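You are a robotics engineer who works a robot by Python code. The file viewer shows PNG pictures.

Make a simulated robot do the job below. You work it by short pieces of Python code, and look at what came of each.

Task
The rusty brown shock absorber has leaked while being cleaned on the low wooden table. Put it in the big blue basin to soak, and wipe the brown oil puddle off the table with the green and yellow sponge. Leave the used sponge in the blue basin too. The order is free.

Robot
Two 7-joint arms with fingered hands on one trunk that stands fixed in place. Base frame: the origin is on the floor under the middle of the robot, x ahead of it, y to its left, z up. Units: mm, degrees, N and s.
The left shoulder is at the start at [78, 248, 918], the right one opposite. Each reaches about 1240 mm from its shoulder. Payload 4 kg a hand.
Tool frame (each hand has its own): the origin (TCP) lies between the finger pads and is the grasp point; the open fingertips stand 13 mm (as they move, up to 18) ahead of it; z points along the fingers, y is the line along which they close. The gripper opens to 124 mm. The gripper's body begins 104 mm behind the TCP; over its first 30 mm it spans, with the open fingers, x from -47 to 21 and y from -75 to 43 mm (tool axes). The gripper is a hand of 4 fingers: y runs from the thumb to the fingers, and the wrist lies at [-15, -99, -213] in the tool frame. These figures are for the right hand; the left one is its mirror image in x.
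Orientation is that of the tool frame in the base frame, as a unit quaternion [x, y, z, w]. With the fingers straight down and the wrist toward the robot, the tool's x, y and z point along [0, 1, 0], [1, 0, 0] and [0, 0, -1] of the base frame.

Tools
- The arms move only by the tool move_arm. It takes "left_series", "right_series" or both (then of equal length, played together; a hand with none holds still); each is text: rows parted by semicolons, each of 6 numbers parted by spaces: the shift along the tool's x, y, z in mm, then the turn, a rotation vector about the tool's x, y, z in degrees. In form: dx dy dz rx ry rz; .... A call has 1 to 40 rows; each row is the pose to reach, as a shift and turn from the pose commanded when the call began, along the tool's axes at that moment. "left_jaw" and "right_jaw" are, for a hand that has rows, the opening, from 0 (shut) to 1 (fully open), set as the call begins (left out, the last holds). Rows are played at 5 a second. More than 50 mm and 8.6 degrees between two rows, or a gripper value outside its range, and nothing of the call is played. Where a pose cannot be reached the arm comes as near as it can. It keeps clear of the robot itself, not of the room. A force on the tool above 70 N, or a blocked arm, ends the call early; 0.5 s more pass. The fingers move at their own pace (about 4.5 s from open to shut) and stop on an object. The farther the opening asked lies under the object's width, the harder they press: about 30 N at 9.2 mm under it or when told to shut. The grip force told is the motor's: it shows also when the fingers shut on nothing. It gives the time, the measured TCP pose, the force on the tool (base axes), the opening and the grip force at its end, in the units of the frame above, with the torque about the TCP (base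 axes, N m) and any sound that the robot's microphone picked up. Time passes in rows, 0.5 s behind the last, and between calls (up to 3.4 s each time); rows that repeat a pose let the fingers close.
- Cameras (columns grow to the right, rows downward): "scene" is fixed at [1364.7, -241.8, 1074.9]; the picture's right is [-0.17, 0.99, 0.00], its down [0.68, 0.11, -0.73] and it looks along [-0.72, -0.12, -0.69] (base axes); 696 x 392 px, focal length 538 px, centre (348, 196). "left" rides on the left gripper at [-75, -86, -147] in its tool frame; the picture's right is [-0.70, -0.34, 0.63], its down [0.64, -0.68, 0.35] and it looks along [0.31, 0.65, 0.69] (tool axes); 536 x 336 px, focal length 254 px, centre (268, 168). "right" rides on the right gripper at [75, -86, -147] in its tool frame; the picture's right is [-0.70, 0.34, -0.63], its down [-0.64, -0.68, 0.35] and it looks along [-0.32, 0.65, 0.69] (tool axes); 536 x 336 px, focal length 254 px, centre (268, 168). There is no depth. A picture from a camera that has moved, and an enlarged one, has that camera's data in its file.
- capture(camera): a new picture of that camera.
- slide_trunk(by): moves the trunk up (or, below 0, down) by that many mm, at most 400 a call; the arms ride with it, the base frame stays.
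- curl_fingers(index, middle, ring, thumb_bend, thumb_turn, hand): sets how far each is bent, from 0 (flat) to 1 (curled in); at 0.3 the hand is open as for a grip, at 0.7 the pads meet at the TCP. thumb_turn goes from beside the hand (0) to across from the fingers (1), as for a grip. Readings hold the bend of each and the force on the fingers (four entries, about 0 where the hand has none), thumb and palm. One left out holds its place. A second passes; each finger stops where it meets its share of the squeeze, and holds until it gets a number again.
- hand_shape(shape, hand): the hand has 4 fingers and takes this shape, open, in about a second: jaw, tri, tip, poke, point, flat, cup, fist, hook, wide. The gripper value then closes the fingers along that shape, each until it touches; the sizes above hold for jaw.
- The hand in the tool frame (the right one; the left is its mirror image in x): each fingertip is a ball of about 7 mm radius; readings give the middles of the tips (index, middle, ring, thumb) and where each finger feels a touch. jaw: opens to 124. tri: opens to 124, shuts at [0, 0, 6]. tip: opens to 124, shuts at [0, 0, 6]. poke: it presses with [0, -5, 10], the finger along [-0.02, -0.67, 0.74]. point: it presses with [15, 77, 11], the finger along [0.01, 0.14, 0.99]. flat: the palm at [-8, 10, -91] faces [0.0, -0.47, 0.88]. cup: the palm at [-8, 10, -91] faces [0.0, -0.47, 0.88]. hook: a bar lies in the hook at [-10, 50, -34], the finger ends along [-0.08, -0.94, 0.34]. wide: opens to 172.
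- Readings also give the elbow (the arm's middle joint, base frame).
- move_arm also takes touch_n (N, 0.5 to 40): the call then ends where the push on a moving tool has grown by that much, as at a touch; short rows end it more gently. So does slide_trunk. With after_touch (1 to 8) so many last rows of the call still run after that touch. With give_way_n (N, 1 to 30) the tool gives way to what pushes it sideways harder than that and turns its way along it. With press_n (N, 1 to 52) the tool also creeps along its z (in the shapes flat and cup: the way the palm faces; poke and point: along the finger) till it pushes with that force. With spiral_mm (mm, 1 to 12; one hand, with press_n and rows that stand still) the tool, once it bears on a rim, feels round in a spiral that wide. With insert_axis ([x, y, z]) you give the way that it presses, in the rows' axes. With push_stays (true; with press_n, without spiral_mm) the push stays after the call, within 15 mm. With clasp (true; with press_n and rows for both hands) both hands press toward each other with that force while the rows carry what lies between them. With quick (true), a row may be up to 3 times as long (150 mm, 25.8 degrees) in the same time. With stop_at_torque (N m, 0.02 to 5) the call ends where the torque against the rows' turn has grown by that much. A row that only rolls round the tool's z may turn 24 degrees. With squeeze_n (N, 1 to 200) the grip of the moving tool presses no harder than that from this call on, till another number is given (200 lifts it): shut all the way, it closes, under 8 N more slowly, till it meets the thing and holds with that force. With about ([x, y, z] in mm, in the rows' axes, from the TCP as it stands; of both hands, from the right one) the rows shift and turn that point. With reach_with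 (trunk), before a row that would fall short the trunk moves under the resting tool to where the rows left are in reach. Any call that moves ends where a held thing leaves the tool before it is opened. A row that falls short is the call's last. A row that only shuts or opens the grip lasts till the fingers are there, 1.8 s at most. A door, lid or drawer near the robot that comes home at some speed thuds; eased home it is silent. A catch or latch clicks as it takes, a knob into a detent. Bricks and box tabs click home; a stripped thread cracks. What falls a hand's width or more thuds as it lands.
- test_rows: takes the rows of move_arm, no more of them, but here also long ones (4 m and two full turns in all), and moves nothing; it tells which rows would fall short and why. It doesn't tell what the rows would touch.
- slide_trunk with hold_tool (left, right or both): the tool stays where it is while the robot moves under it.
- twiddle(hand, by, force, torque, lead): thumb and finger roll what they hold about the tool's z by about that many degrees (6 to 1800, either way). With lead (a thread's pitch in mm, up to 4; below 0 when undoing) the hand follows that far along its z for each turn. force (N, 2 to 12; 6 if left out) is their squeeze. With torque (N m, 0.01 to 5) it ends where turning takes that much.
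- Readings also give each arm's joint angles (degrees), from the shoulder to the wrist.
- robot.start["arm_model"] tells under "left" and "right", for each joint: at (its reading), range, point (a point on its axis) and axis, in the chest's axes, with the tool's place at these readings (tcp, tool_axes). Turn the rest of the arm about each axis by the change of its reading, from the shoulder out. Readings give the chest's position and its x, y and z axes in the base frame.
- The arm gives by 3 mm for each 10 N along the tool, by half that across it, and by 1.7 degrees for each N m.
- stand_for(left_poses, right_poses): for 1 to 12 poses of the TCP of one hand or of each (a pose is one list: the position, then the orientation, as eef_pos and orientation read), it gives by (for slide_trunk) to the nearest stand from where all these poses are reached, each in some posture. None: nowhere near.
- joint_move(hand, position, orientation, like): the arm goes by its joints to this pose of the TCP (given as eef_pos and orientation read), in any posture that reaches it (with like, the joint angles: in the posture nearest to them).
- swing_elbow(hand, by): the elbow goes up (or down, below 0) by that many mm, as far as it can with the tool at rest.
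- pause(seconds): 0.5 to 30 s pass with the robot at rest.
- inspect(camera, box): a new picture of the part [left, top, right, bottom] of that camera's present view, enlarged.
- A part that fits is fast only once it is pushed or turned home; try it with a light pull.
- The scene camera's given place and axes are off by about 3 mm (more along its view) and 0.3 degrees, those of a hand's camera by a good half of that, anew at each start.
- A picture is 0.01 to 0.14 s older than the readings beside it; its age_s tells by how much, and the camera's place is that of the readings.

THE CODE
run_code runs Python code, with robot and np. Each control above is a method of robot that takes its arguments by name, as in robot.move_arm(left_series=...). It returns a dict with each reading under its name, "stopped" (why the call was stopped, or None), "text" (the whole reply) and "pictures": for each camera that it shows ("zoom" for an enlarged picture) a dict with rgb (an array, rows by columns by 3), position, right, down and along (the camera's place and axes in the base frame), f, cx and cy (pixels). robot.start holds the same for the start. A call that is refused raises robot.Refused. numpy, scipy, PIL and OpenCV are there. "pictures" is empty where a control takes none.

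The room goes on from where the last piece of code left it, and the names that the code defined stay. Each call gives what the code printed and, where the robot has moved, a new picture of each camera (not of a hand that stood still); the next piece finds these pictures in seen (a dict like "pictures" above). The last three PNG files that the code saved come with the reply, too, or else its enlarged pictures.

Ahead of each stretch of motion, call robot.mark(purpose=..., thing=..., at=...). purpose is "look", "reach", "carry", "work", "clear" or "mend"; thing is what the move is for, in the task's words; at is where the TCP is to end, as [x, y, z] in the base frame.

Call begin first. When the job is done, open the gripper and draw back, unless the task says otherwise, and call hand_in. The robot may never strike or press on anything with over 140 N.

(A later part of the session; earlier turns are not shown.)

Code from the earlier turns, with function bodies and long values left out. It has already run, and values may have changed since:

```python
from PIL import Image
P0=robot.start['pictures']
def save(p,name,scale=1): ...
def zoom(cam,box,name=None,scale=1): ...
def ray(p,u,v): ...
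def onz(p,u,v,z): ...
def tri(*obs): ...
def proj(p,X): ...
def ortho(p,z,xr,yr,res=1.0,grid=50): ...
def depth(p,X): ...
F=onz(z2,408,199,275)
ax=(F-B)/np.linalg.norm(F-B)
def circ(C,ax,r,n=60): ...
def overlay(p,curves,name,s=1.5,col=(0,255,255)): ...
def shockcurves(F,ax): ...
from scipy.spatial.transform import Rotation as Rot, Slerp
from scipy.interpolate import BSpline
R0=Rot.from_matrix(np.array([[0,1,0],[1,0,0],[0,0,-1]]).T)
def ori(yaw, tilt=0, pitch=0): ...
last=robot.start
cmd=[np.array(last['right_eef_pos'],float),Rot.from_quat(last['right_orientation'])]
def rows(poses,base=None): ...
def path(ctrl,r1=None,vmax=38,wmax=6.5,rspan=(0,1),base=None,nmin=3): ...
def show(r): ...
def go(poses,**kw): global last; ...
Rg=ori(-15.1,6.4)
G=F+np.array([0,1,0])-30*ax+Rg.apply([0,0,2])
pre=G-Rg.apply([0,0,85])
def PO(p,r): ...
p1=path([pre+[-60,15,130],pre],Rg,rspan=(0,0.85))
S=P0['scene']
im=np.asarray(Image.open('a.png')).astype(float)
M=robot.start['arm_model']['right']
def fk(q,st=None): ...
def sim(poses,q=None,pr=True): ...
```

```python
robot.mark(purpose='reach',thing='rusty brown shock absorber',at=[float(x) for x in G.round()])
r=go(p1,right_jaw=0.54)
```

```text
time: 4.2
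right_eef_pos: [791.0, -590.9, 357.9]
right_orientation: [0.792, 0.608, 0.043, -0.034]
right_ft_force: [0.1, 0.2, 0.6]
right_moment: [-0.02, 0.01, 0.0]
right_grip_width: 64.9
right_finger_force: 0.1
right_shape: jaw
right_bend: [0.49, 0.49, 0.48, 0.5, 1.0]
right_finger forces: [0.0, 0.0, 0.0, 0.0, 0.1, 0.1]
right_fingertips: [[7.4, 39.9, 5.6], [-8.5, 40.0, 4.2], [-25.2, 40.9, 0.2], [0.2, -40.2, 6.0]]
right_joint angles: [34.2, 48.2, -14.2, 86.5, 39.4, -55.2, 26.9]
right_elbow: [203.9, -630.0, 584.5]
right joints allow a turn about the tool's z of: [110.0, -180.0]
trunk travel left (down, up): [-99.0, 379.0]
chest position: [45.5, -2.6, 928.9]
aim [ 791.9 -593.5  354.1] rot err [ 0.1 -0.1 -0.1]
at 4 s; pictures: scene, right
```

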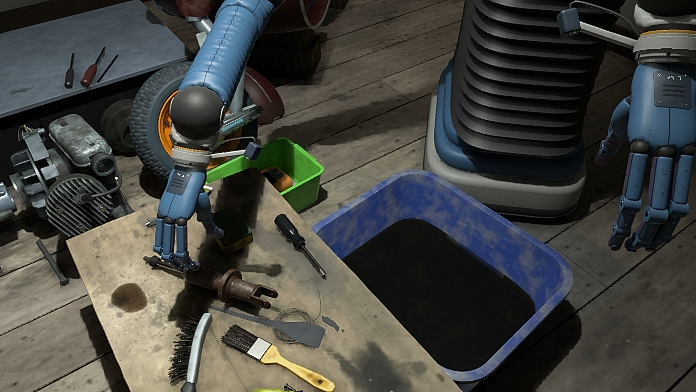

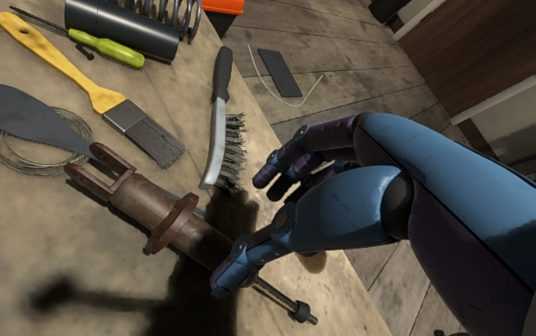

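```python
c=robot.capture(camera='right'); print([k for k in c]); pr=c['pictures']['right']
print(pr['position'], seen['right']['position'], r['pictures']['right']['position'] if r['pictures'] else None)
print('tcp from cam',pr['position']-Rg.apply([75,-86,-147]), 'start', P0['right']['position']-R0.apply([75,-86,-147]))
zr4=zoom('right',[50,130,330,336])
overlay(zr4,shockcurves(F,ax),'a.png',2)
```

```text
['stopped', 'text', 'taken', 'pictures']
[ 722.  -513.2  511.4] [ 722.  -513.2  511.4] None
tcp from cam [ 789.88317893 -591.74239742  356.95594597] start [ 433.5 -461.1  525.5]
at 4 s; pictures: a.png
```

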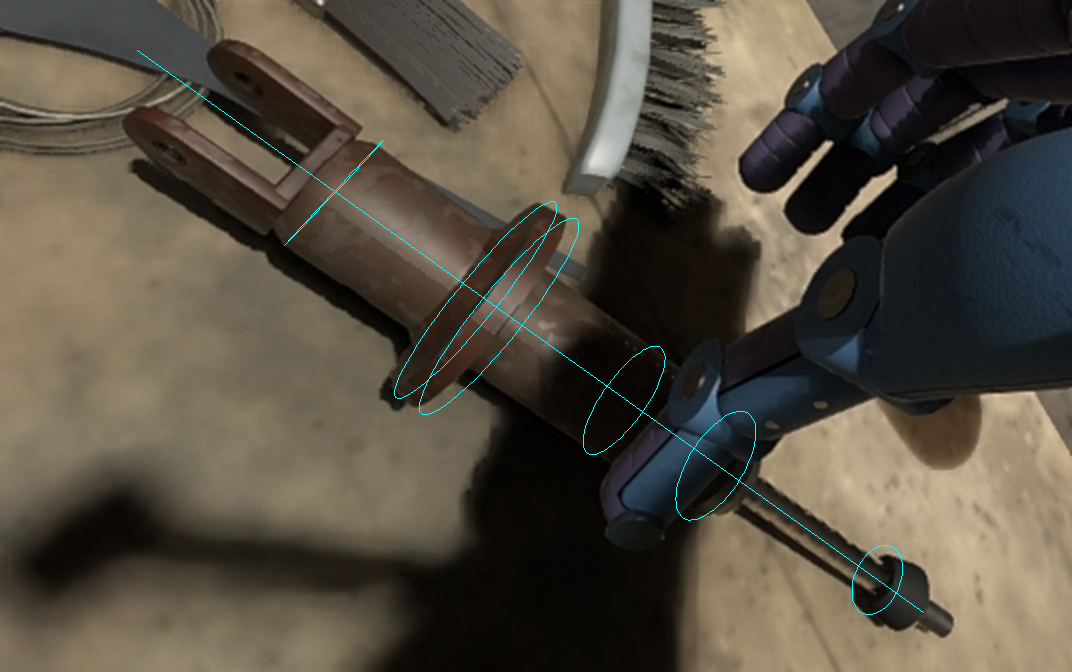

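```python
def sync(): cmd[0]=np.array(last['right_eef_pos'],float)
sync()
G=G+2*ax
r=go(path([G],Rg,vmax=20))
if not r['stopped'] and np.linalg.norm(np.array(r['right_eef_pos'])-G)<5 and np.linalg.norm(r['right_ft_force'])<4:
    r=go([(cmd[0],cmd[1])]*2,right_jaw=0.0)
```

```text
time: 5.9
right_eef_pos: [794.1, -584.6, 270.4]
right_orientation: [0.792, 0.608, 0.043, -0.034]
right_ft_force: [-1.1, 0.0, 0.9]
right_moment: [0.01, 0.02, 0.01]
right_grip_width: 64.9
right_finger_force: 0.2
right_shape: jaw
right_bend: [0.49, 0.49, 0.48, 0.5, 1.0]
right_finger forces: [0.1, 0.0, 0.1, 0.0, 0.0, 0.0]
right_fingertips: [[7.4, 39.9, 5.6], [-8.5, 40.0, 4.2], [-25.2, 40.9, 0.2], [0.2, -40.2, 6.0]]
right_joint angles: [34.3, 43.4, -16.3, 78.6, 36.8, -48.3, 24.3]
right_elbow: [209.8, -599.3, 551.8]
right joints allow a turn about the tool's z of: [190.0, -170.0]
trunk travel left (down, up): [-99.0, 379.0]
chest position: [45.6, -2.5, 928.8]
aim [ 794.9 -582.4  269.9] rot err [ 0.1 -0.1 -0.1]
time: 7.9
right_eef_pos: [793.7, -584.4, 270.3]
right_orientation: [0.792, 0.609, 0.043, -0.034]
right_ft_force: [-1.6, 0.7, 2.0]
right_mean force: [-0.24, 0.2, 0.49]
right_moment: [-0.05, 0.02, 0.05]
right_grip_width: 30.8
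right_finger_force: 29.7
right_shape: jaw
right_bend: [0.59, 0.59, 0.59, 0.61, 1.0]
right_finger forces: [15.7, 9.0, 5.3, 0.1, 31.1, 0.0]
right_fingertips: [[8.3, 24.0, 5.3], [-9.0, 25.6, 4.3], [-26.1, 24.6, 0.1], [-1.3, -21.6, 7.8]]
right_touch: [[7.6, 20.9, 3.9], [-9.3, 19.8, 4.6], [-25.2, 19.9, 0.6], [1.1, -11.7, -4.3]]
right_joint angles: [34.2, 43.4, -16.3, 78.6, 36.8, -48.3, 24.3]
right_elbow: [209.8, -599.3, 551.8]
right joints allow a turn about the tool's z of: [190.0, -170.0]
trunk travel left (down, up): [-99.0, 379.0]
chest position: [45.4, -2.4, 928.8]
aim [ 794.9 -582.4  269.9] rot err [ 0.1 -0.1 -0.2]
at 8 s; pictures: scene, right
```

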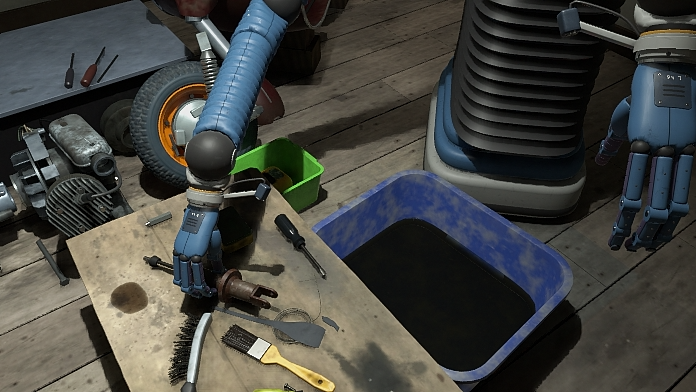

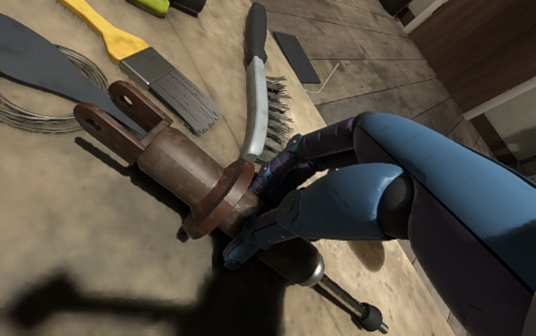

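```python
sync()
u=np.array([0.613,0.79,0]);v=np.array([0.79,-0.613,0]);BC=np.array([579,-183,0.])
# shock spans -177..+123 along tool x; lay it in the table-side half
Dp=BC+u*27+v*45+[0,0,35]; print(Dp)
robot.mark(purpose='carry',thing='rusty brown shock absorber',at=[float(x) for x in Dp.round()])
r=go(path([cmd[0]+[0,0,45],cmd[0]+[-12,8,80]],vmax=16))
```

```text
[ 631.101 -189.255   35.   ]
time: 9.9
right_eef_pos: [783.1, -575.3, 348.2]
right_orientation: [0.792, 0.608, 0.043, -0.034]
right_ft_force: [-0.3, 0.1, -7.3]
right_moment: [-0.03, 0.04, 0.05]
right_grip_width: 29.7
right_finger_force: 29.5
right_shape: jaw
right_bend: [0.59, 0.59, 0.59, 0.61, 1.0]
right_finger forces: [16.5, 9.0, 4.6, 0.0, 28.2, 0.0]
right_fingertips: [[8.3, 24.0, 5.3], [-9.0, 25.6, 4.3], [-25.4, 23.7, 0.7], [0.7, -20.1, 8.1]]
right_touch: [[7.1, 21.3, 4.2], [-9.0, 20.3, 3.6], [-25.9, 19.7, 2.0], [1.0, -10.5, -3.0]]
right_joint angles: [32.8, 47.2, -13.7, 88.2, 37.5, -55.6, 28.2]
right_elbow: [194.2, -627.5, 576.7]
right joints allow a turn about the tool's z of: [210.0, -180.0]
trunk travel left (down, up): [-99.0, 379.0]
chest position: [46.0, -3.0, 928.7]
aim [ 781.7 -576.4  350.3] rot err [ 0.1 -0.1 -0.1]
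at 10 s; pictures: scene, right
```

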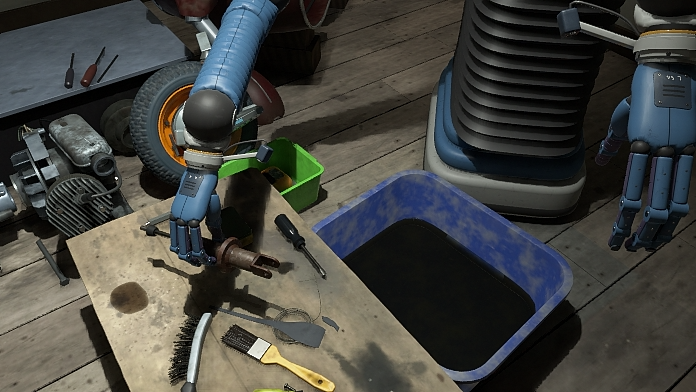

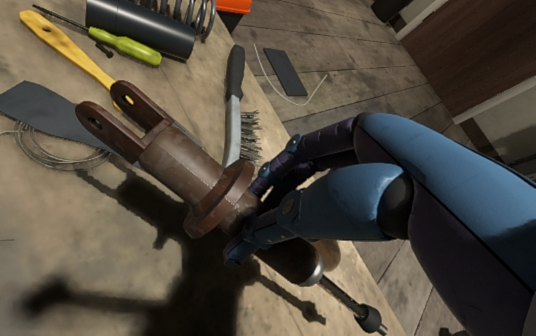

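```python
Dp=BC+u*27+v*55+[0,0,33]
Rb=ori(-38,6.4)
xy=Dp*[1,1,0]
p2=path([[725,-440,375],xy+[0,0,365],xy+[0,0,220],xy+[0,0,70]],Rb,vmax=36,rspan=(0,0.55))
print(len(p2))
ok=True
for p,R in p2:
    pts=np.array([p+R.apply(x) for x in ([-177,0,10],[123,0,15],[28,0,31],[0,70,-30])])
    U=(pts-BC)@u;V=(pts-BC)@v
    te=(pts[:,:2]-[750,-300])@np.array([0.714,-0.70])
    over=(te>-40)&(pts[:,2]<300); rim=((abs(U)>190)|(abs(V)>150))&(pts[:,2]<215)
    if over.any() or rim.any(): ok=False;print('close',p.round(),U.round(),V.round(),te.round(),pts[:,2].round())
sim(p2[::3]+p2[-1:])
t=robot.test_rows(right_series=rows(p2))['text'];print(t)
if ok and t.startswith('every'):
    robot.mark(purpose='carry',thing='rusty brown shock absorber',at=[float(x) for x in Dp.round()])
    r=go(p2)
```

```text
26
[ 781. -574.  351.] elbow [ 195. -622.  574.] wrist [ 675. -586.  561.] [ 33.  47. -14.  88.  38. -55.  28.]
[ 767. -541.  356.] elbow [ 184. -617.  564.] wrist [ 661. -549.  567.] [ 31.  46. -13.  93.  33. -58.  34.]
[ 737. -466.  366.] elbow [ 168. -593.  537.] wrist [ 631. -465.  576.] [ 28.  43. -13. 102.  23. -66.  45.]
[ 699. -366.  371.] elbow [ 161. -540.  493.] wrist [ 594. -350.  581.] [ 26.  35. -17. 112.   9. -78.  58.]
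[ 664. -265.  364.] elbow [ 158. -472.  453.] wrist [ 561. -237.  574.] [ 25.  27. -23. 116.  -3. -88.  66.]
[ 639. -196.  297.] elbow [ 138. -423.  430.] wrist [ 537. -165.  508.] [ 23.  22. -29. 112. -12. -86.  72.]
[ 639. -195.  190.] elbow [ 124. -410.  424.] wrist [ 537. -165.  401.] [ 21.  20. -30. 101. -16. -74.  77.]
[ 639. -195.  109.] elbow [ 125. -393.  419.] wrist [ 537. -165.  320.] [ 21.  18. -32.  90. -19. -66.  80.]
[ 639. -195.   72.] elbow [ 129. -383.  416.] wrist [ 537. -165.  283.] [ 22.  17. -32.  85. -20. -62.  82.]
[ 639. -195.   70.] elbow [ 130. -382.  416.] wrist [ 537. -165.  280.] [ 22.  17. -32.  85. -20. -62.  83.]
every row is in reach
right fingertips at the last pose, as now bent (base frame): [[666.0, -202.0, 64.0], [656.0, -216.0, 62.0], [645.0, -229.0, 66.0], [627.0, -181.0, 60.0]]
time: 15.3
right_eef_pos: [641.0, -195.9, 69.9]
right_orientation: [0.897, 0.439, 0.051, -0.024]
right_ft_force: [-0.7, 0.3, -7.9]
right_moment: [0.05, 0.01, -0.01]
right_grip_width: 30.2
right_finger_force: 30.2
right_shape: jaw
right_bend: [0.59, 0.59, 0.6, 0.61, 1.0]
right_finger forces: [17.4, 9.7, 5.1, 0.0, 29.7, 0.1]
right_fingertips: [[7.7, 24.5, 4.8], [-9.4, 23.4, 5.2], [-25.4, 24.0, 0.2], [0.7, -20.1, 8.1]]
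right_touch: [[6.7, 20.7, 4.3], [-10.3, 19.5, 4.6], [-25.6, 18.5, 0.4], [1.5, -11.3, -3.6]]
right_joint angles: [22.1, 17.4, -32.6, 85.0, -20.2, -61.9, 82.8]
right_elbow: [131.6, -380.2, 417.3]
right joints allow a turn about the tool's z of: [60.0, -360.0]
trunk travel left (down, up): [-99.0, 379.0]
chest position: [45.6, -0.8, 928.9]
aim [ 639.  -195.4   70. ] rot err [-0.1  0.1 -0.2]
at 15 s; pictures: scene, right
```

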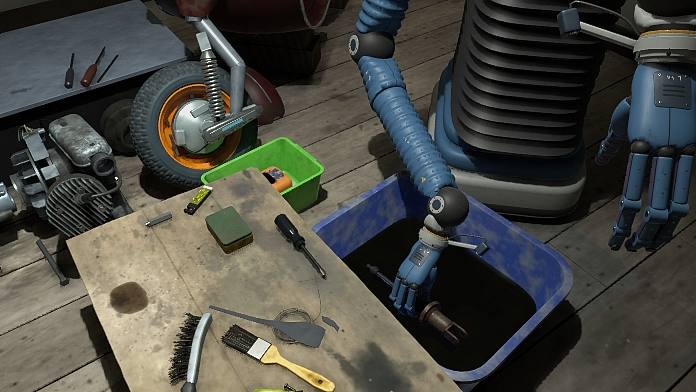

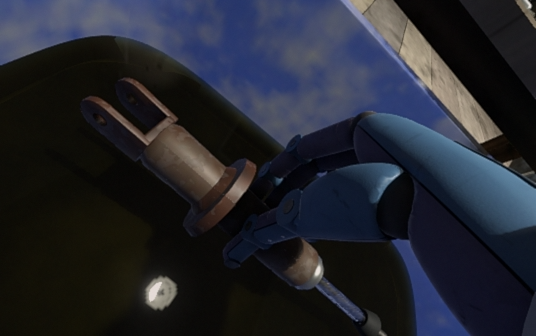

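```python
sync()
zs_=[65,60,55,50,46,42,39,36,33,30,27,25]
r=go([(np.r_[cmd[0][:2],z],cmd[1]) for z in zs_],touch_n=4.5)
```

```text
time: 17.8
right_eef_pos: [641.7, -193.3, 36.4]
right_orientation: [0.897, 0.439, 0.051, -0.023]
right_ft_force: [-0.7, 0.7, -5.5]
right_moment: [0.01, 0.02, 0.0]
right_grip_width: 29.4
right_finger_force: 30.3
right_shape: jaw
right_bend: [0.58, 0.58, 0.59, 0.61, 1.0]
right_finger forces: [18.3, 9.4, 5.1, 0.1, 30.9, 0.0]
right_fingertips: [[7.5, 25.2, 6.0], [-10.7, 25.3, 4.9], [-25.1, 24.3, 1.0], [0.2, -18.8, 8.3]]
right_touch: [[8.2, 20.5, 4.6], [-9.0, 20.4, 4.0], [-25.4, 20.4, 1.5], [1.0, -10.1, -3.3]]
right_joint angles: [22.6, 15.9, -32.5, 79.8, -22.1, -58.2, 84.4]
right_elbow: [136.9, -370.6, 412.7]
right joints allow a turn about the tool's z of: [60.0, -360.0]
trunk travel left (down, up): [-99.0, 379.0]
chest position: [45.5, -0.8, 928.9]
stopped in row 10 (right hand): the force on the tool changed by as much as was asked; the commanded pose now lies on the row's line, as far along as the tool got
aim [ 641.  -195.9   25. ] rot err [-0.2  0.  -0.2]
at 18 s; pictures: scene, right
```

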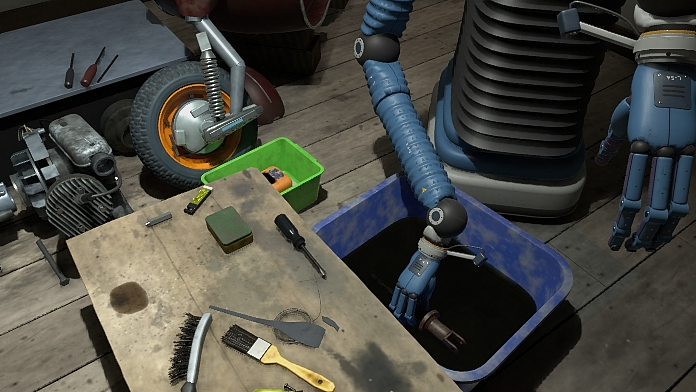

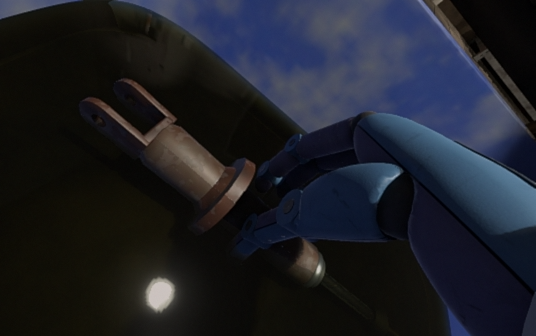

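```python
robot.mark(purpose='clear',thing='rusty brown shock absorber',at=[642.,-193.,35.])
r=go([(cmd[0]+[0,0,-1.2],cmd[1])]*5,right_jaw=0.52)
SC=np.array([654,-609.5,0]);su=np.array([0.709,0.705,0]);sv=np.array([0.705,-0.709,0])
Rs=ori(-45.1)
GS=SC+3*su+[0,0,264]
if r['right_grip_width']>52 and max(r['right_finger forces'])<1.5:
    sync()
    p3=path([cmd[0]+[0,0,150],cmd[0]*[1,1,0]+[0,0,385],GS+[0,50,150],GS+[0,0,65]],Rs,vmax=42,rspan=(0.25,0.9))
    print(len(p3),[p.round().tolist() for p,_ in p3])
    t=robot.test_rows(right_series=rows(p3))['text'];print(t)
    if t.startswith('every'):
        robot.mark(purpose='reach',thing='green and yellow sponge',at=[float(x) for x in GS.round()])
        r=go(p3,right_jaw=0.74)
```

```text
time: 19.0
right_eef_pos: [641.2, -194.1, 34.8]
right_orientation: [0.897, 0.439, 0.051, -0.023]
right_ft_force: [0.8, -0.6, -0.3]
right_mean force: [-0.07, 0.27, 0.56]
right_moment: [0.0, -0.02, -0.02]
right_grip_width: 64.3
right_finger_force: 0.1
right_shape: jaw
right_bend: [0.49, 0.49, 0.49, 0.5, 1.0]
right_finger forces: [0.1, 0.0, 0.0, 0.1, 0.1, 0.0]
right_fingertips: [[8.5, 39.9, 5.9], [-9.6, 39.1, 4.1], [-26.2, 40.1, 0.9], [0.2, -39.9, 6.8]]
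right_joint angles: [22.6, 15.8, -32.5, 79.6, -22.3, -58.0, 84.5]
right_elbow: [136.9, -370.6, 412.7]
right joints allow a turn about the tool's z of: [60.0, -360.0]
trunk travel left (down, up): [-99.0, 379.0]
chest position: [45.2, -0.6, 929.0]
aim [ 641.7 -193.3   35.2] rot err [0. 0. 0.]
25 [[641.0, -194.0, 38.0], [641.0, -194.0, 47.0], [641.0, -194.0, 61.0], [641.0, -194.0, 82.0], [641.0, -194.0, 108.0], [641.0, -194.0, 141.0], [641.0, -194.0, 179.0], [641.0, -194.0, 220.0], [641.0, -194.0, 262.0], [641.0, -196.0, 303.0], [642.0, -213.0, 340.0], [643.0, -244.0, 366.0], [645.0, -282.0, 383.0], [646.0, -322.0, 393.0], [648.0, -363.0, 398.0], [650.0, -404.0, 401.0], [651.0, -445.0, 401.0], [653.0, -486.0, 398.0], [654.0, -523.0, 389.0], [655.0, -554.0, 378.0], [656.0, -576.0, 364.0], [656.0, -591.0, 350.0], [656.0, -601.0, 339.0], [656.0, -606.0, 332.0], [656.0, -607.0, 329.0]]
every row is in reach
right fingertips at the last pose, as now bent (base frame): [[690.0, -631.0, 322.0], [677.0, -642.0, 323.0], [666.0, -655.0, 327.0], [628.0, -580.0, 321.0]]
time: 24.3
right_eef_pos: [654.8, -608.8, 329.0]
right_orientation: [0.925, 0.381, 0.001, -0.002]
right_ft_force: [0.3, 0.4, 0.7]
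right_moment: [0.01, -0.02, 0.0]
right_grip_width: 94.7
right_finger_force: 0.0
right_shape: jaw
right_bend: [0.41, 0.41, 0.4, 0.39, 0.99]
right_finger forces: [0.1, 0.1, 0.0, 0.0, 0.1, 0.0]
right_fingertips: [[7.5, 52.6, 4.8], [-8.7, 53.8, 3.0], [-25.8, 54.5, 0.5], [-0.5, -53.1, 5.3]]
right_joint angles: [16.4, 41.8, -0.6, 102.2, 11.6, -73.8, 56.9]
right_elbow: [93.6, -597.6, 529.7]
right joints allow a turn about the tool's z of: [200.0, -230.0]
trunk travel left (down, up): [-99.0, 379.0]
chest position: [45.1, -2.8, 929.7]
aim [ 656.1 -607.4  329. ] rot err [0.2 0.2 0.1]
at 24 s; pictures: scene, right
```

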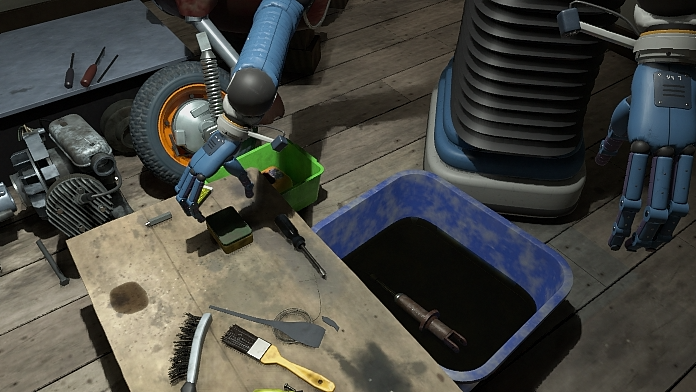

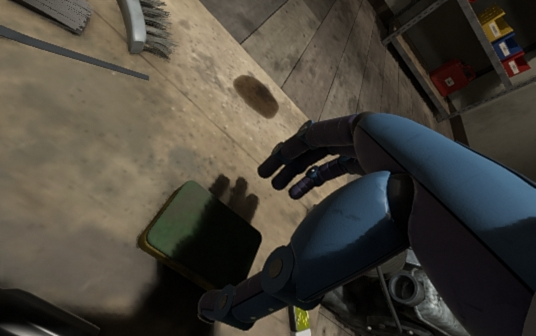

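```python
def box(C,a,b,L,W,z0,z1):
    cs=[(1,1),(1,-1),(-1,-1),(-1,1),(1,1)]
    return [[C+a*i*L/2+b*j*W/2+[0,0,z] for i,j in cs] for z in (z0,z1)]
zr5=zoom('right',[110,165,310,315]); zr5b=dict(zr5); zr5b['rgb']=255*(zr5['rgb']/255)**0.6
overlay(zr5b,box(SC,su,sv,93,63,243,275),'a.png',2)
zp_s=zoom('scene',[60,215,290,345]); zp_r=zoom('right',[110,10,330,150])
ims=[ortho(p,243,(720,930),(-850,-570),0.4) for p in (zp_s,zp_r)]
W=Image.new('RGB',(ims[0].width*2,ims[0].height))
for i,m in enumerate(ims):W.paste(m,(i*m.width,0))
W.save('b.png')
```

```text
at 24 s; pictures: a.png, b.png
```

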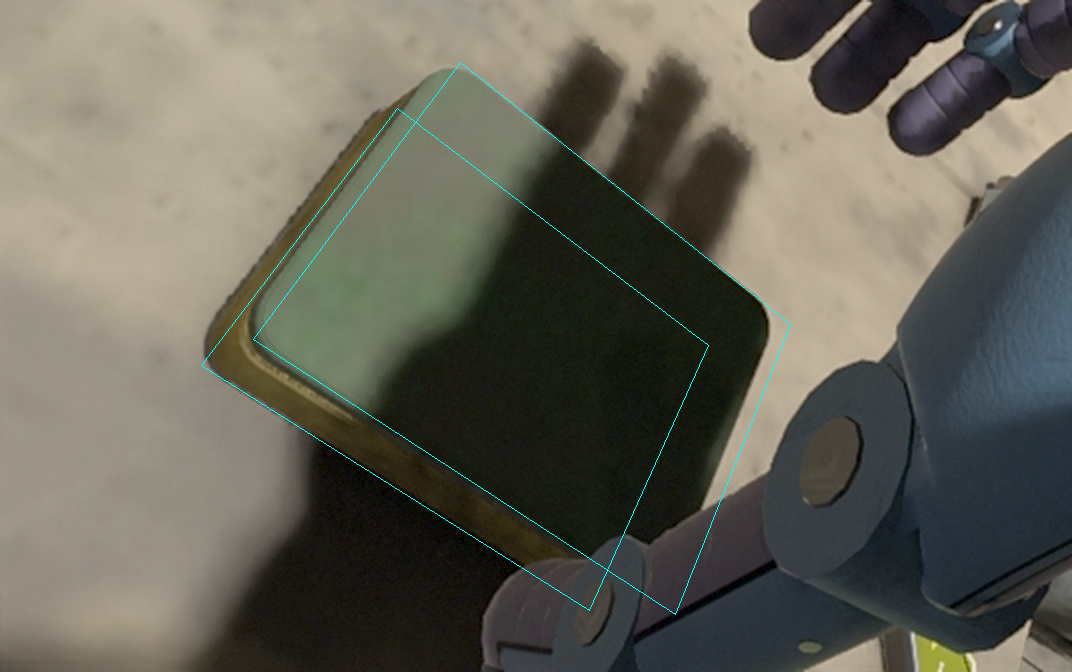

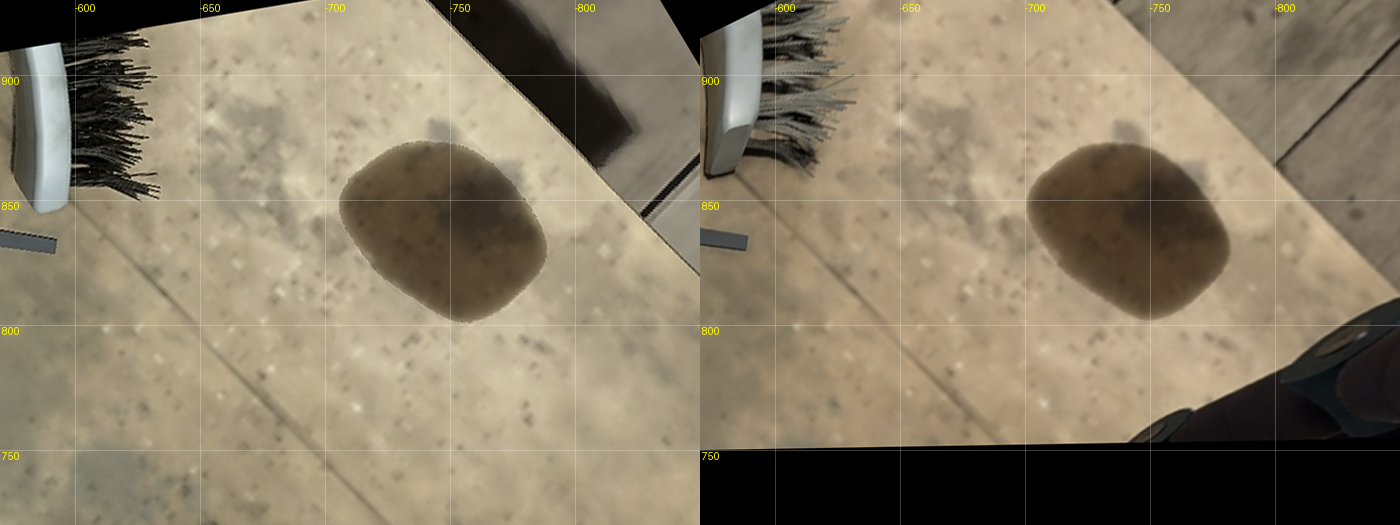

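```python
sync()
SC=SC+2.5*su; GS=SC+3*su+[0,0,264]
r=go(path([GS],Rs,vmax=18))
if not r['stopped'] and np.linalg.norm(np.array(r['right_eef_pos'])-GS)<5 and np.linalg.norm(r['right_ft_force'])<4:
    r=go([(cmd[0],cmd[1])]*2,right_jaw=0.0,squeeze_n=22)
```

```text
time: 25.6
right_eef_pos: [658.8, -603.2, 262.8]
right_orientation: [0.925, 0.38, 0.001, -0.002]
right_ft_force: [-0.3, 0.0, -0.3]
right_moment: [0.0, 0.02, 0.01]
right_grip_width: 94.7
right_finger_force: 0.1
right_shape: jaw
right_bend: [0.41, 0.41, 0.4, 0.39, 0.99]
right_finger forces: [0.0, 0.0, 0.0, 0.0, 0.1, 0.0]
right_fingertips: [[7.5, 52.6, 4.8], [-8.7, 53.8, 3.0], [-25.8, 54.5, 0.5], [-0.5, -53.1, 5.3]]
right_joint angles: [16.9, 39.0, -3.4, 95.9, 8.1, -67.7, 57.9]
right_elbow: [94.7, -573.4, 510.9]
right joints allow a turn about the tool's z of: [190.0, -230.0]
trunk travel left (down, up): [-99.0, 379.0]
chest position: [45.0, -2.7, 930.2]
aim [ 657.9 -605.6  264. ] rot err [0.2 0.2 0.2]
time: 30.0
right_eef_pos: [658.2, -603.0, 263.4]
right_orientation: [0.925, 0.381, 0.001, -0.003]
right_ft_force: [-0.4, 0.8, 3.3]
right_mean force: [0.34, -0.32, 1.06]
right_moment: [0.05, 0.08, 0.03]
right_grip_width: 41.9
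right_finger_force: 22.3
right_shape: jaw
right_bend: [0.72, 0.71, 0.71, 0.46, 0.99]
right_finger forces: [0.0, 0.0, 0.0, 0.0, 0.0, 0.1]
right_fingertips: [[6.4, 1.5, 2.0], [-8.3, 1.0, 4.1], [-25.6, 3.9, 1.8], [1.7, -39.7, 7.0]]
right_joint angles: [17.0, 39.1, -3.4, 96.0, 8.4, -67.9, 57.8]
right_elbow: [94.7, -573.4, 510.9]
right joints allow a turn about the tool's z of: [190.0, -230.0]
trunk travel left (down, up): [-99.0, 379.0]
chest position: [43.9, -3.0, 928.4]
aim [ 657.9 -605.6  264. ] rot err [0.3 0.2 0.1]
at 30 s; pictures: scene, right
```

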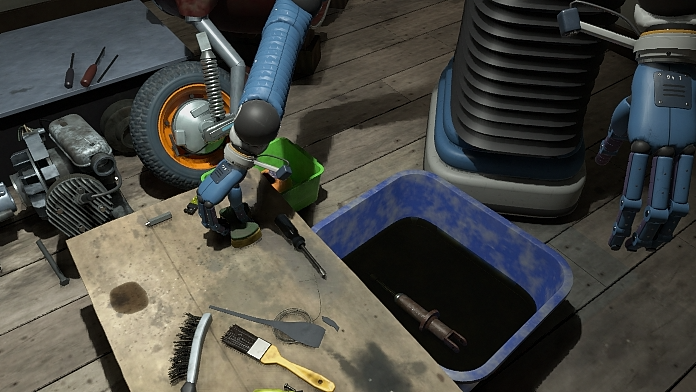

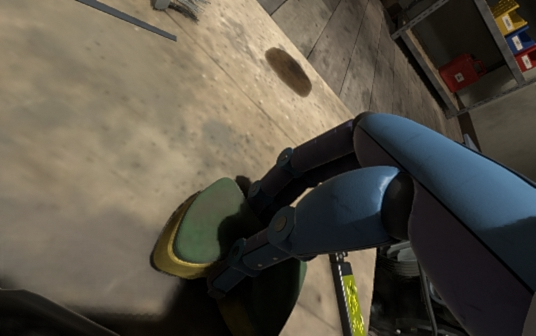

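```python
def zg(cam,box,name,s=1.5,g=0.6):
    z=zoom(cam,box); y=dict(z); y['rgb']=255*(z['rgb']/255)**g; save(y,name,s); return z
za=zg('scene',[175,195,291,260],'a.png'); zb=zg('right',[120,160,350,336],'b.png',2)
```

```text
at 30 s; pictures: a.png, b.png
```

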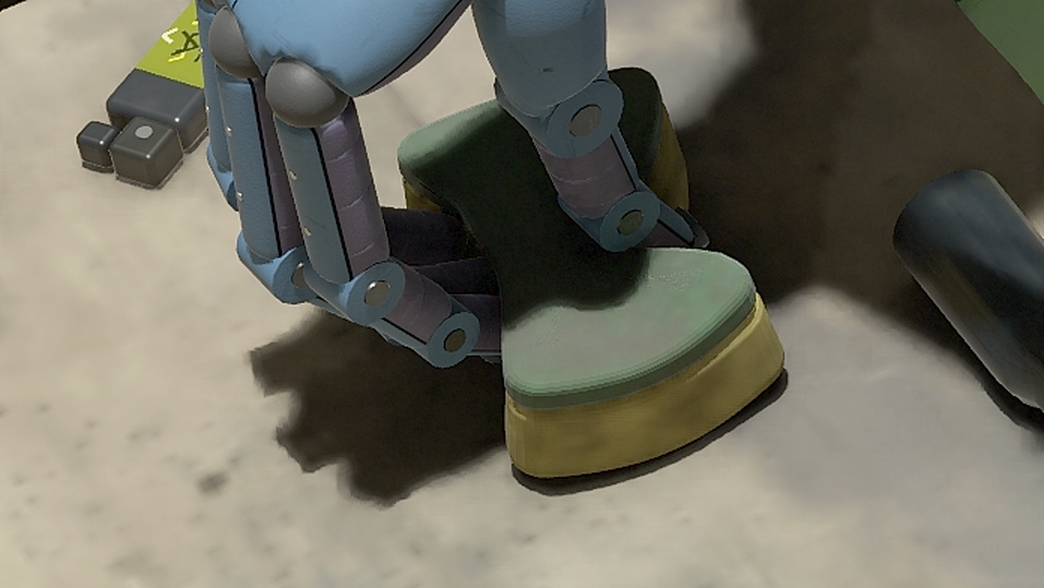

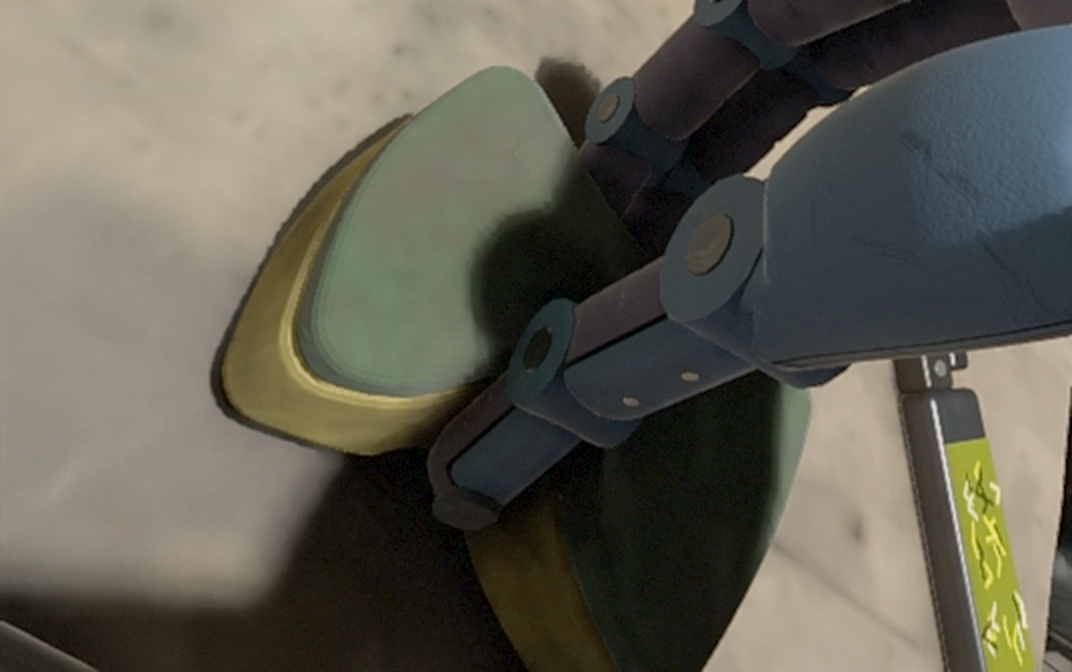

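```python
T=np.array(last['right_eef_pos']);Rm=Rot.from_quat(last['right_orientation'])
for (a,b,z) in [(520,475,243),(660,450,243),(783,365,243),(400,155,275),(500,100,275),(645,68,275),(505,385,275),(750,280,275)]:
    print(Rm.inv().apply(onz(za,a/1.5,b/1.5,z)-T).round())
PC=np.array([838,-743,0.])
out=np.array([[873,-740],[868,-755],[850,-774],[833,-783],[815,-773],[802,-752],[810,-735],[828,-713],[849,-702],[866,-716]],float)
print(((out-PC[:2])@su[:2]).round(),((out-PC[:2])@sv[:2]).round())
for n,p in [('edge',(864,-803)),('edge',(925,-742)),('bristle',(855,-632)),('bristle',(895,-632)),('bristle',(950,-622)),('hex',(655,-795)),('corner',(725,-942)),('scraper',(832,-590))]:
    print(n,round((p-PC[:2])@su[:2]),round((p-PC[:2])@sv[:2]))
```

```text
[25. 14. 20.]
[ 36. -15.  21.]
[ 29. -51.  21.]
[-52.   2. -12.]
[-56. -26. -12.]
[-46. -59. -12.]
[ 27.  14. -12.]
[ 30. -46. -11.]
[ 27.  13. -13. -32. -37. -32. -14.  14.  37.  39.] [ 23.  30.  30.  25.   5. -19. -25. -28. -21.   1.]
edge -24 61
edge 62 61
bristle 90 -67
bristle 119 -39
bristle 165 -7
hex -166 -92
corner -220 61
scraper 104 -113
at 30 s; pictures: none, as the robot has not moved
```

```python
def W_(a,b,z): return PC+su*(a+10)+sv*(b+21)+[0,0,z]
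sync()
L=W_(1,36,262)
robot.mark(purpose='carry',thing='green and yellow sponge',at=[float(x) for x in L.round()])
p4=path([cmd[0]+[0,0,50],L+[0,0,55],L+[0,0,1]],Rs,vmax=28)
r=go(p4+[(L,Rs)]*3)
za=zg('scene',[60,245,200,335],'a.png')
```

```text
time: 34.1
right_eef_pos: [887.7, -776.9, 266.4]
right_orientation: [0.925, 0.381, -0.001, -0.007]
right_ft_force: [-1.0, 0.4, 12.1]
right_mean force: [-0.64, 0.33, 12.9]
right_moment: [0.26, 0.34, 0.0]
right_grip_width: 12.8
right_finger_force: 21.6
right_shape: jaw
right_bend: [0.73, 0.72, 0.71, 0.56, 1.0]
right_finger forces: [0.1, 0.1, 0.0, 0.1, 0.0, 0.0]
right_fingertips: [[9.5, -6.2, 3.1], [-8.3, -2.7, 3.3], [-25.7, 0.4, 2.1], [-1.4, -26.9, 8.3]]
right_joint angles: [58.1, 34.7, -11.3, 38.7, 15.1, -47.5, 34.1]
right_elbow: [373.5, -537.8, 604.7]
right joints allow a turn about the tool's z of: [40.0, -40.0]
trunk travel left (down, up): [-99.0, 379.0]
chest position: [45.7, -2.0, 928.8]
aim [ 886.  -775.7  262. ] rot err [0.8 0.2 0.1]
at 34 s; pictures: scene, right, a.png
```

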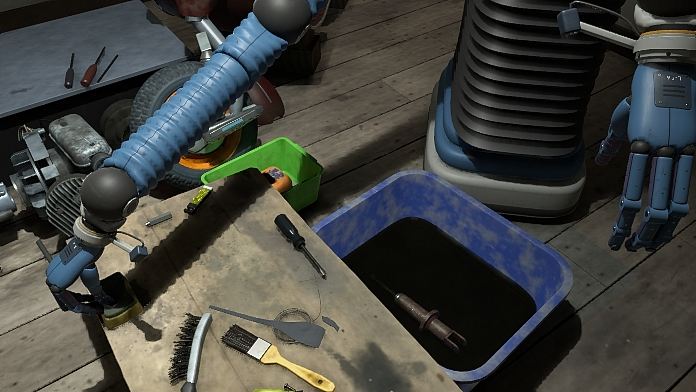

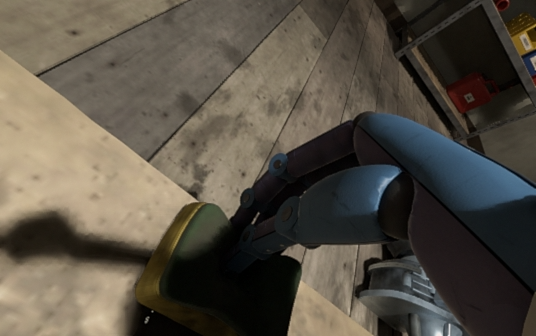

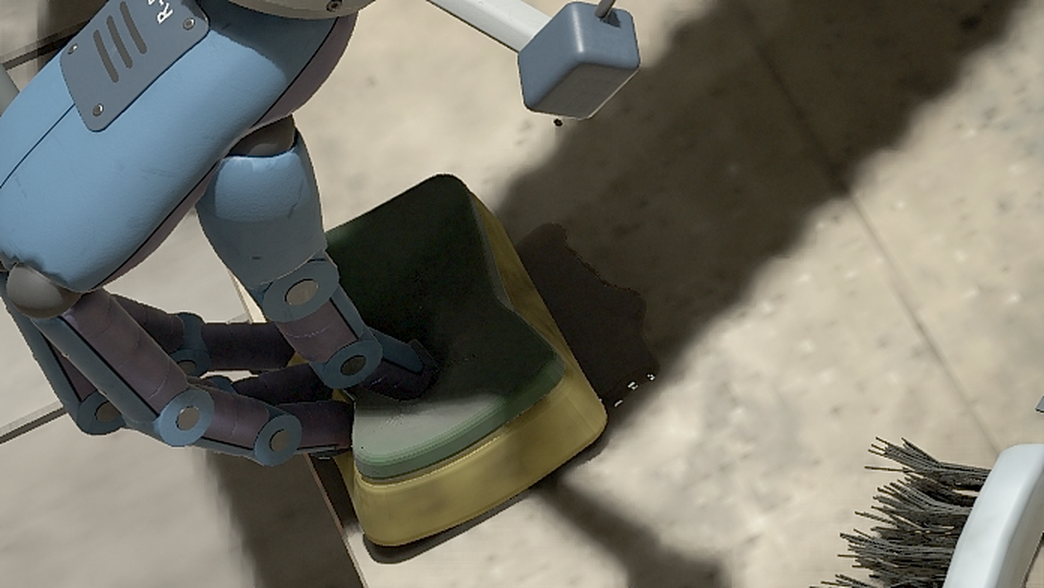

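```python
T=np.array(last['right_eef_pos']);Rm=Rot.from_quat(last['right_orientation'])
for (a,b,z) in [(372,545,246),(607,425,243),(455,175,272),(565,365,272),(358,462,277)]:
    print(Rm.inv().apply(onz(za,a/1.5,b/1.5,z)-T).round())
for a,b in [(520,238),(555,222),(640,292),(660,370),(615,410),(558,123)]:
    X=onz(za,a/1.5,b/1.5,243)-PC; print('oil',round(X@su),round(X@sv))
zb=zg('right',[110,170,350,336],'b.png',2,0.5)
```

```text
[31. -1. 21.]
[ 27. -67.  24.]
[-58. -61.  -5.]
[ 25. -64.  -5.]
[ 29.  -8. -10.]
oil -40 -11
oil -40 -21
oil -1 -33
oil 29 -27
oil 35 -12
oil -77 -35
at 34 s; pictures: b.png
```

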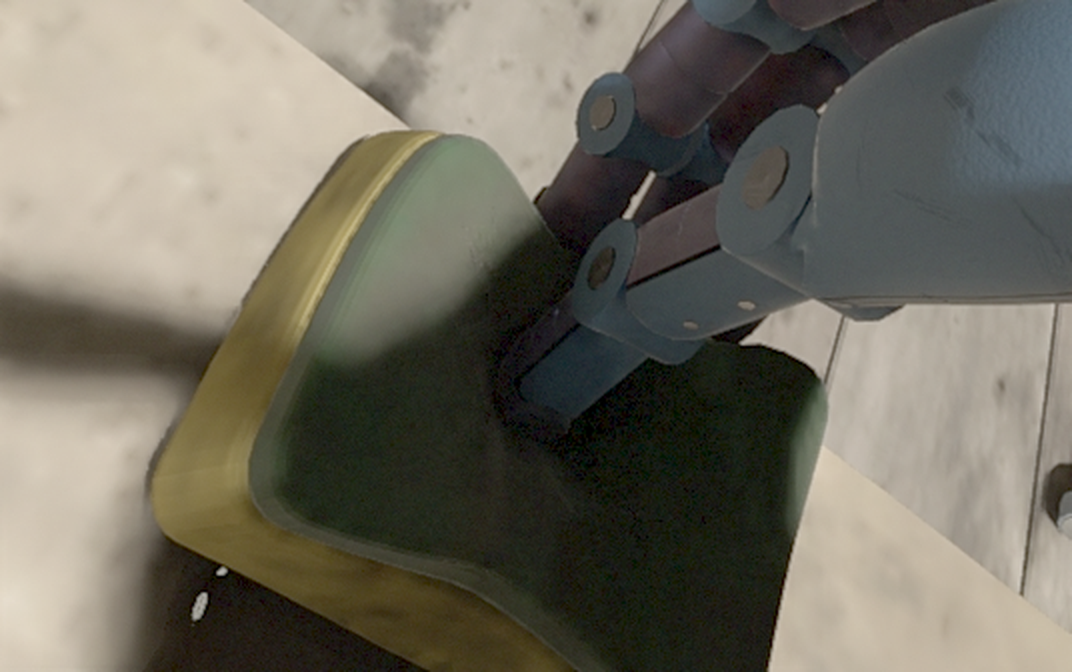

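```python
E=cmd[0]-sv*100
robot.mark(purpose='work',thing='brown oil puddle, wiped with the sponge',at=[float(x) for x in E.round()])
r=go(path([E],Rs,vmax=10))
za=zg('scene',[70,240,210,330],'a.png')
ortho(za,243,(720,930),(-870,-590),0.35).save('b.png')
```

```text
time: 37.4
right_eef_pos: [819.7, -708.8, 271.8]
right_orientation: [0.925, 0.38, 0.003, 0.002]
right_ft_force: [-0.3, -0.4, 22.6]
right_moment: [-0.03, 0.15, -0.01]
right_grip_width: 13.0
right_finger_force: 22.5
right_shape: jaw
right_bend: [0.73, 0.73, 0.74, 0.57, 1.0]
right_finger forces: [0.0, 0.1, 0.0, 0.1, 0.0, 0.0]
right_fingertips: [[5.3, -5.0, 2.8], [-9.2, -6.2, 0.8], [-25.5, -6.7, -5.4], [-1.9, -25.8, 7.7]]
right_joint angles: [41.2, 37.5, -9.0, 65.7, 12.7, -58.3, 45.4]
right_elbow: [266.5, -558.0, 546.7]
right joints allow a turn about the tool's z of: [100.0, -110.0]
trunk travel left (down, up): [-99.0, 379.0]
chest position: [44.0, -0.8, 929.3]
aim [ 815.5 -704.8  262. ] rot err [-0.3  0.2  0.2]
at 37 s; pictures: scene, right, a.png, b.png
```

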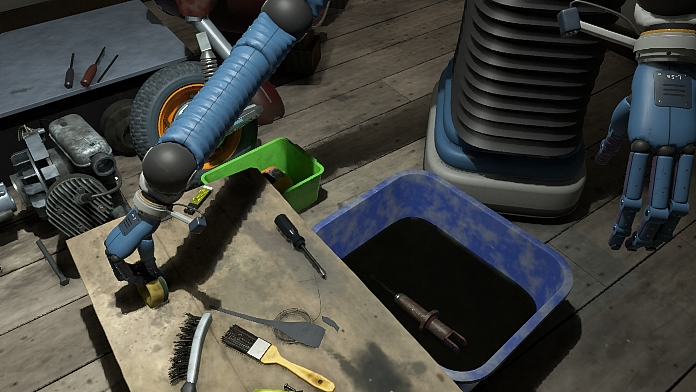

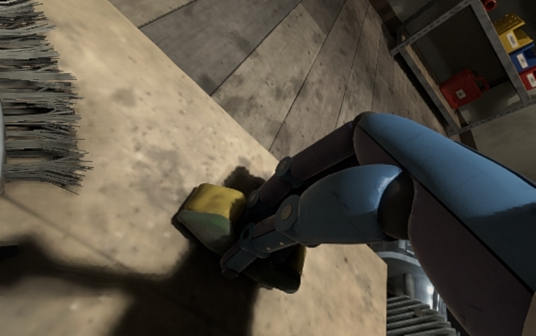

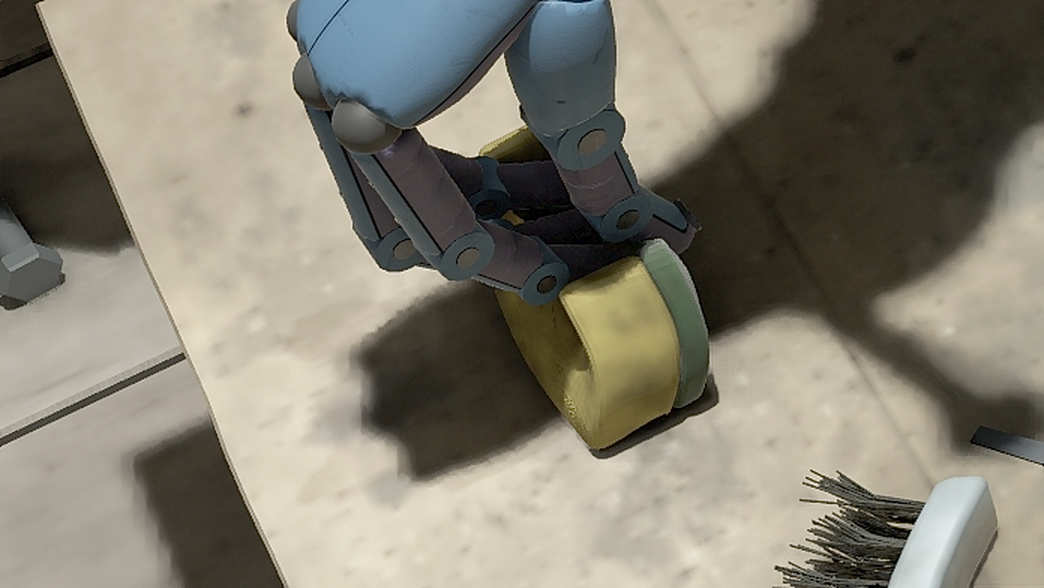

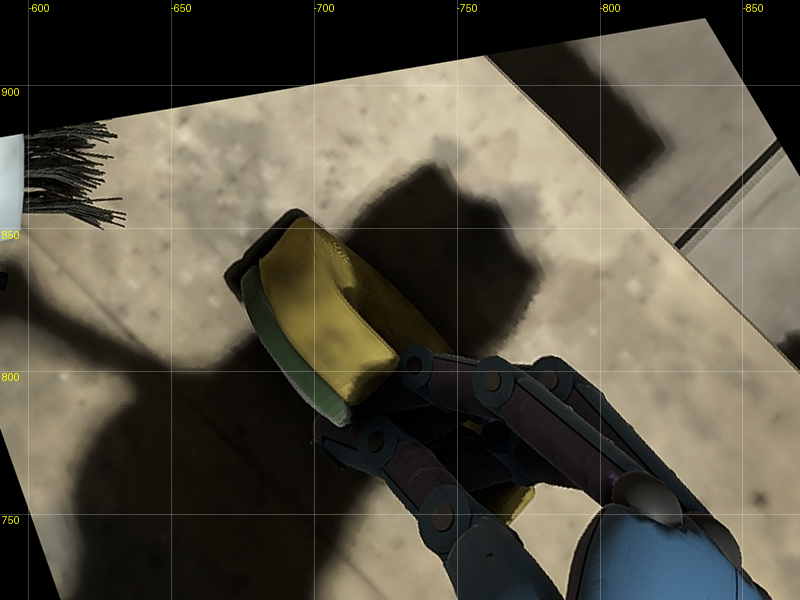

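```python
za=zg('scene',[100,260,190,320],'a.png',1.5,0.45)
zb=zg('right',[150,150,330,310],'b.png',2,0.45)
zc=zoom('right',[60,60,400,336]); y=dict(zc); y['rgb']=255*(zc['rgb']/255)**0.6
ortho(y,243,(720,930),(-870,-590),0.35).save('c.png')
```

```text
at 40 s; pictures: a.png, b.png, c.png
```

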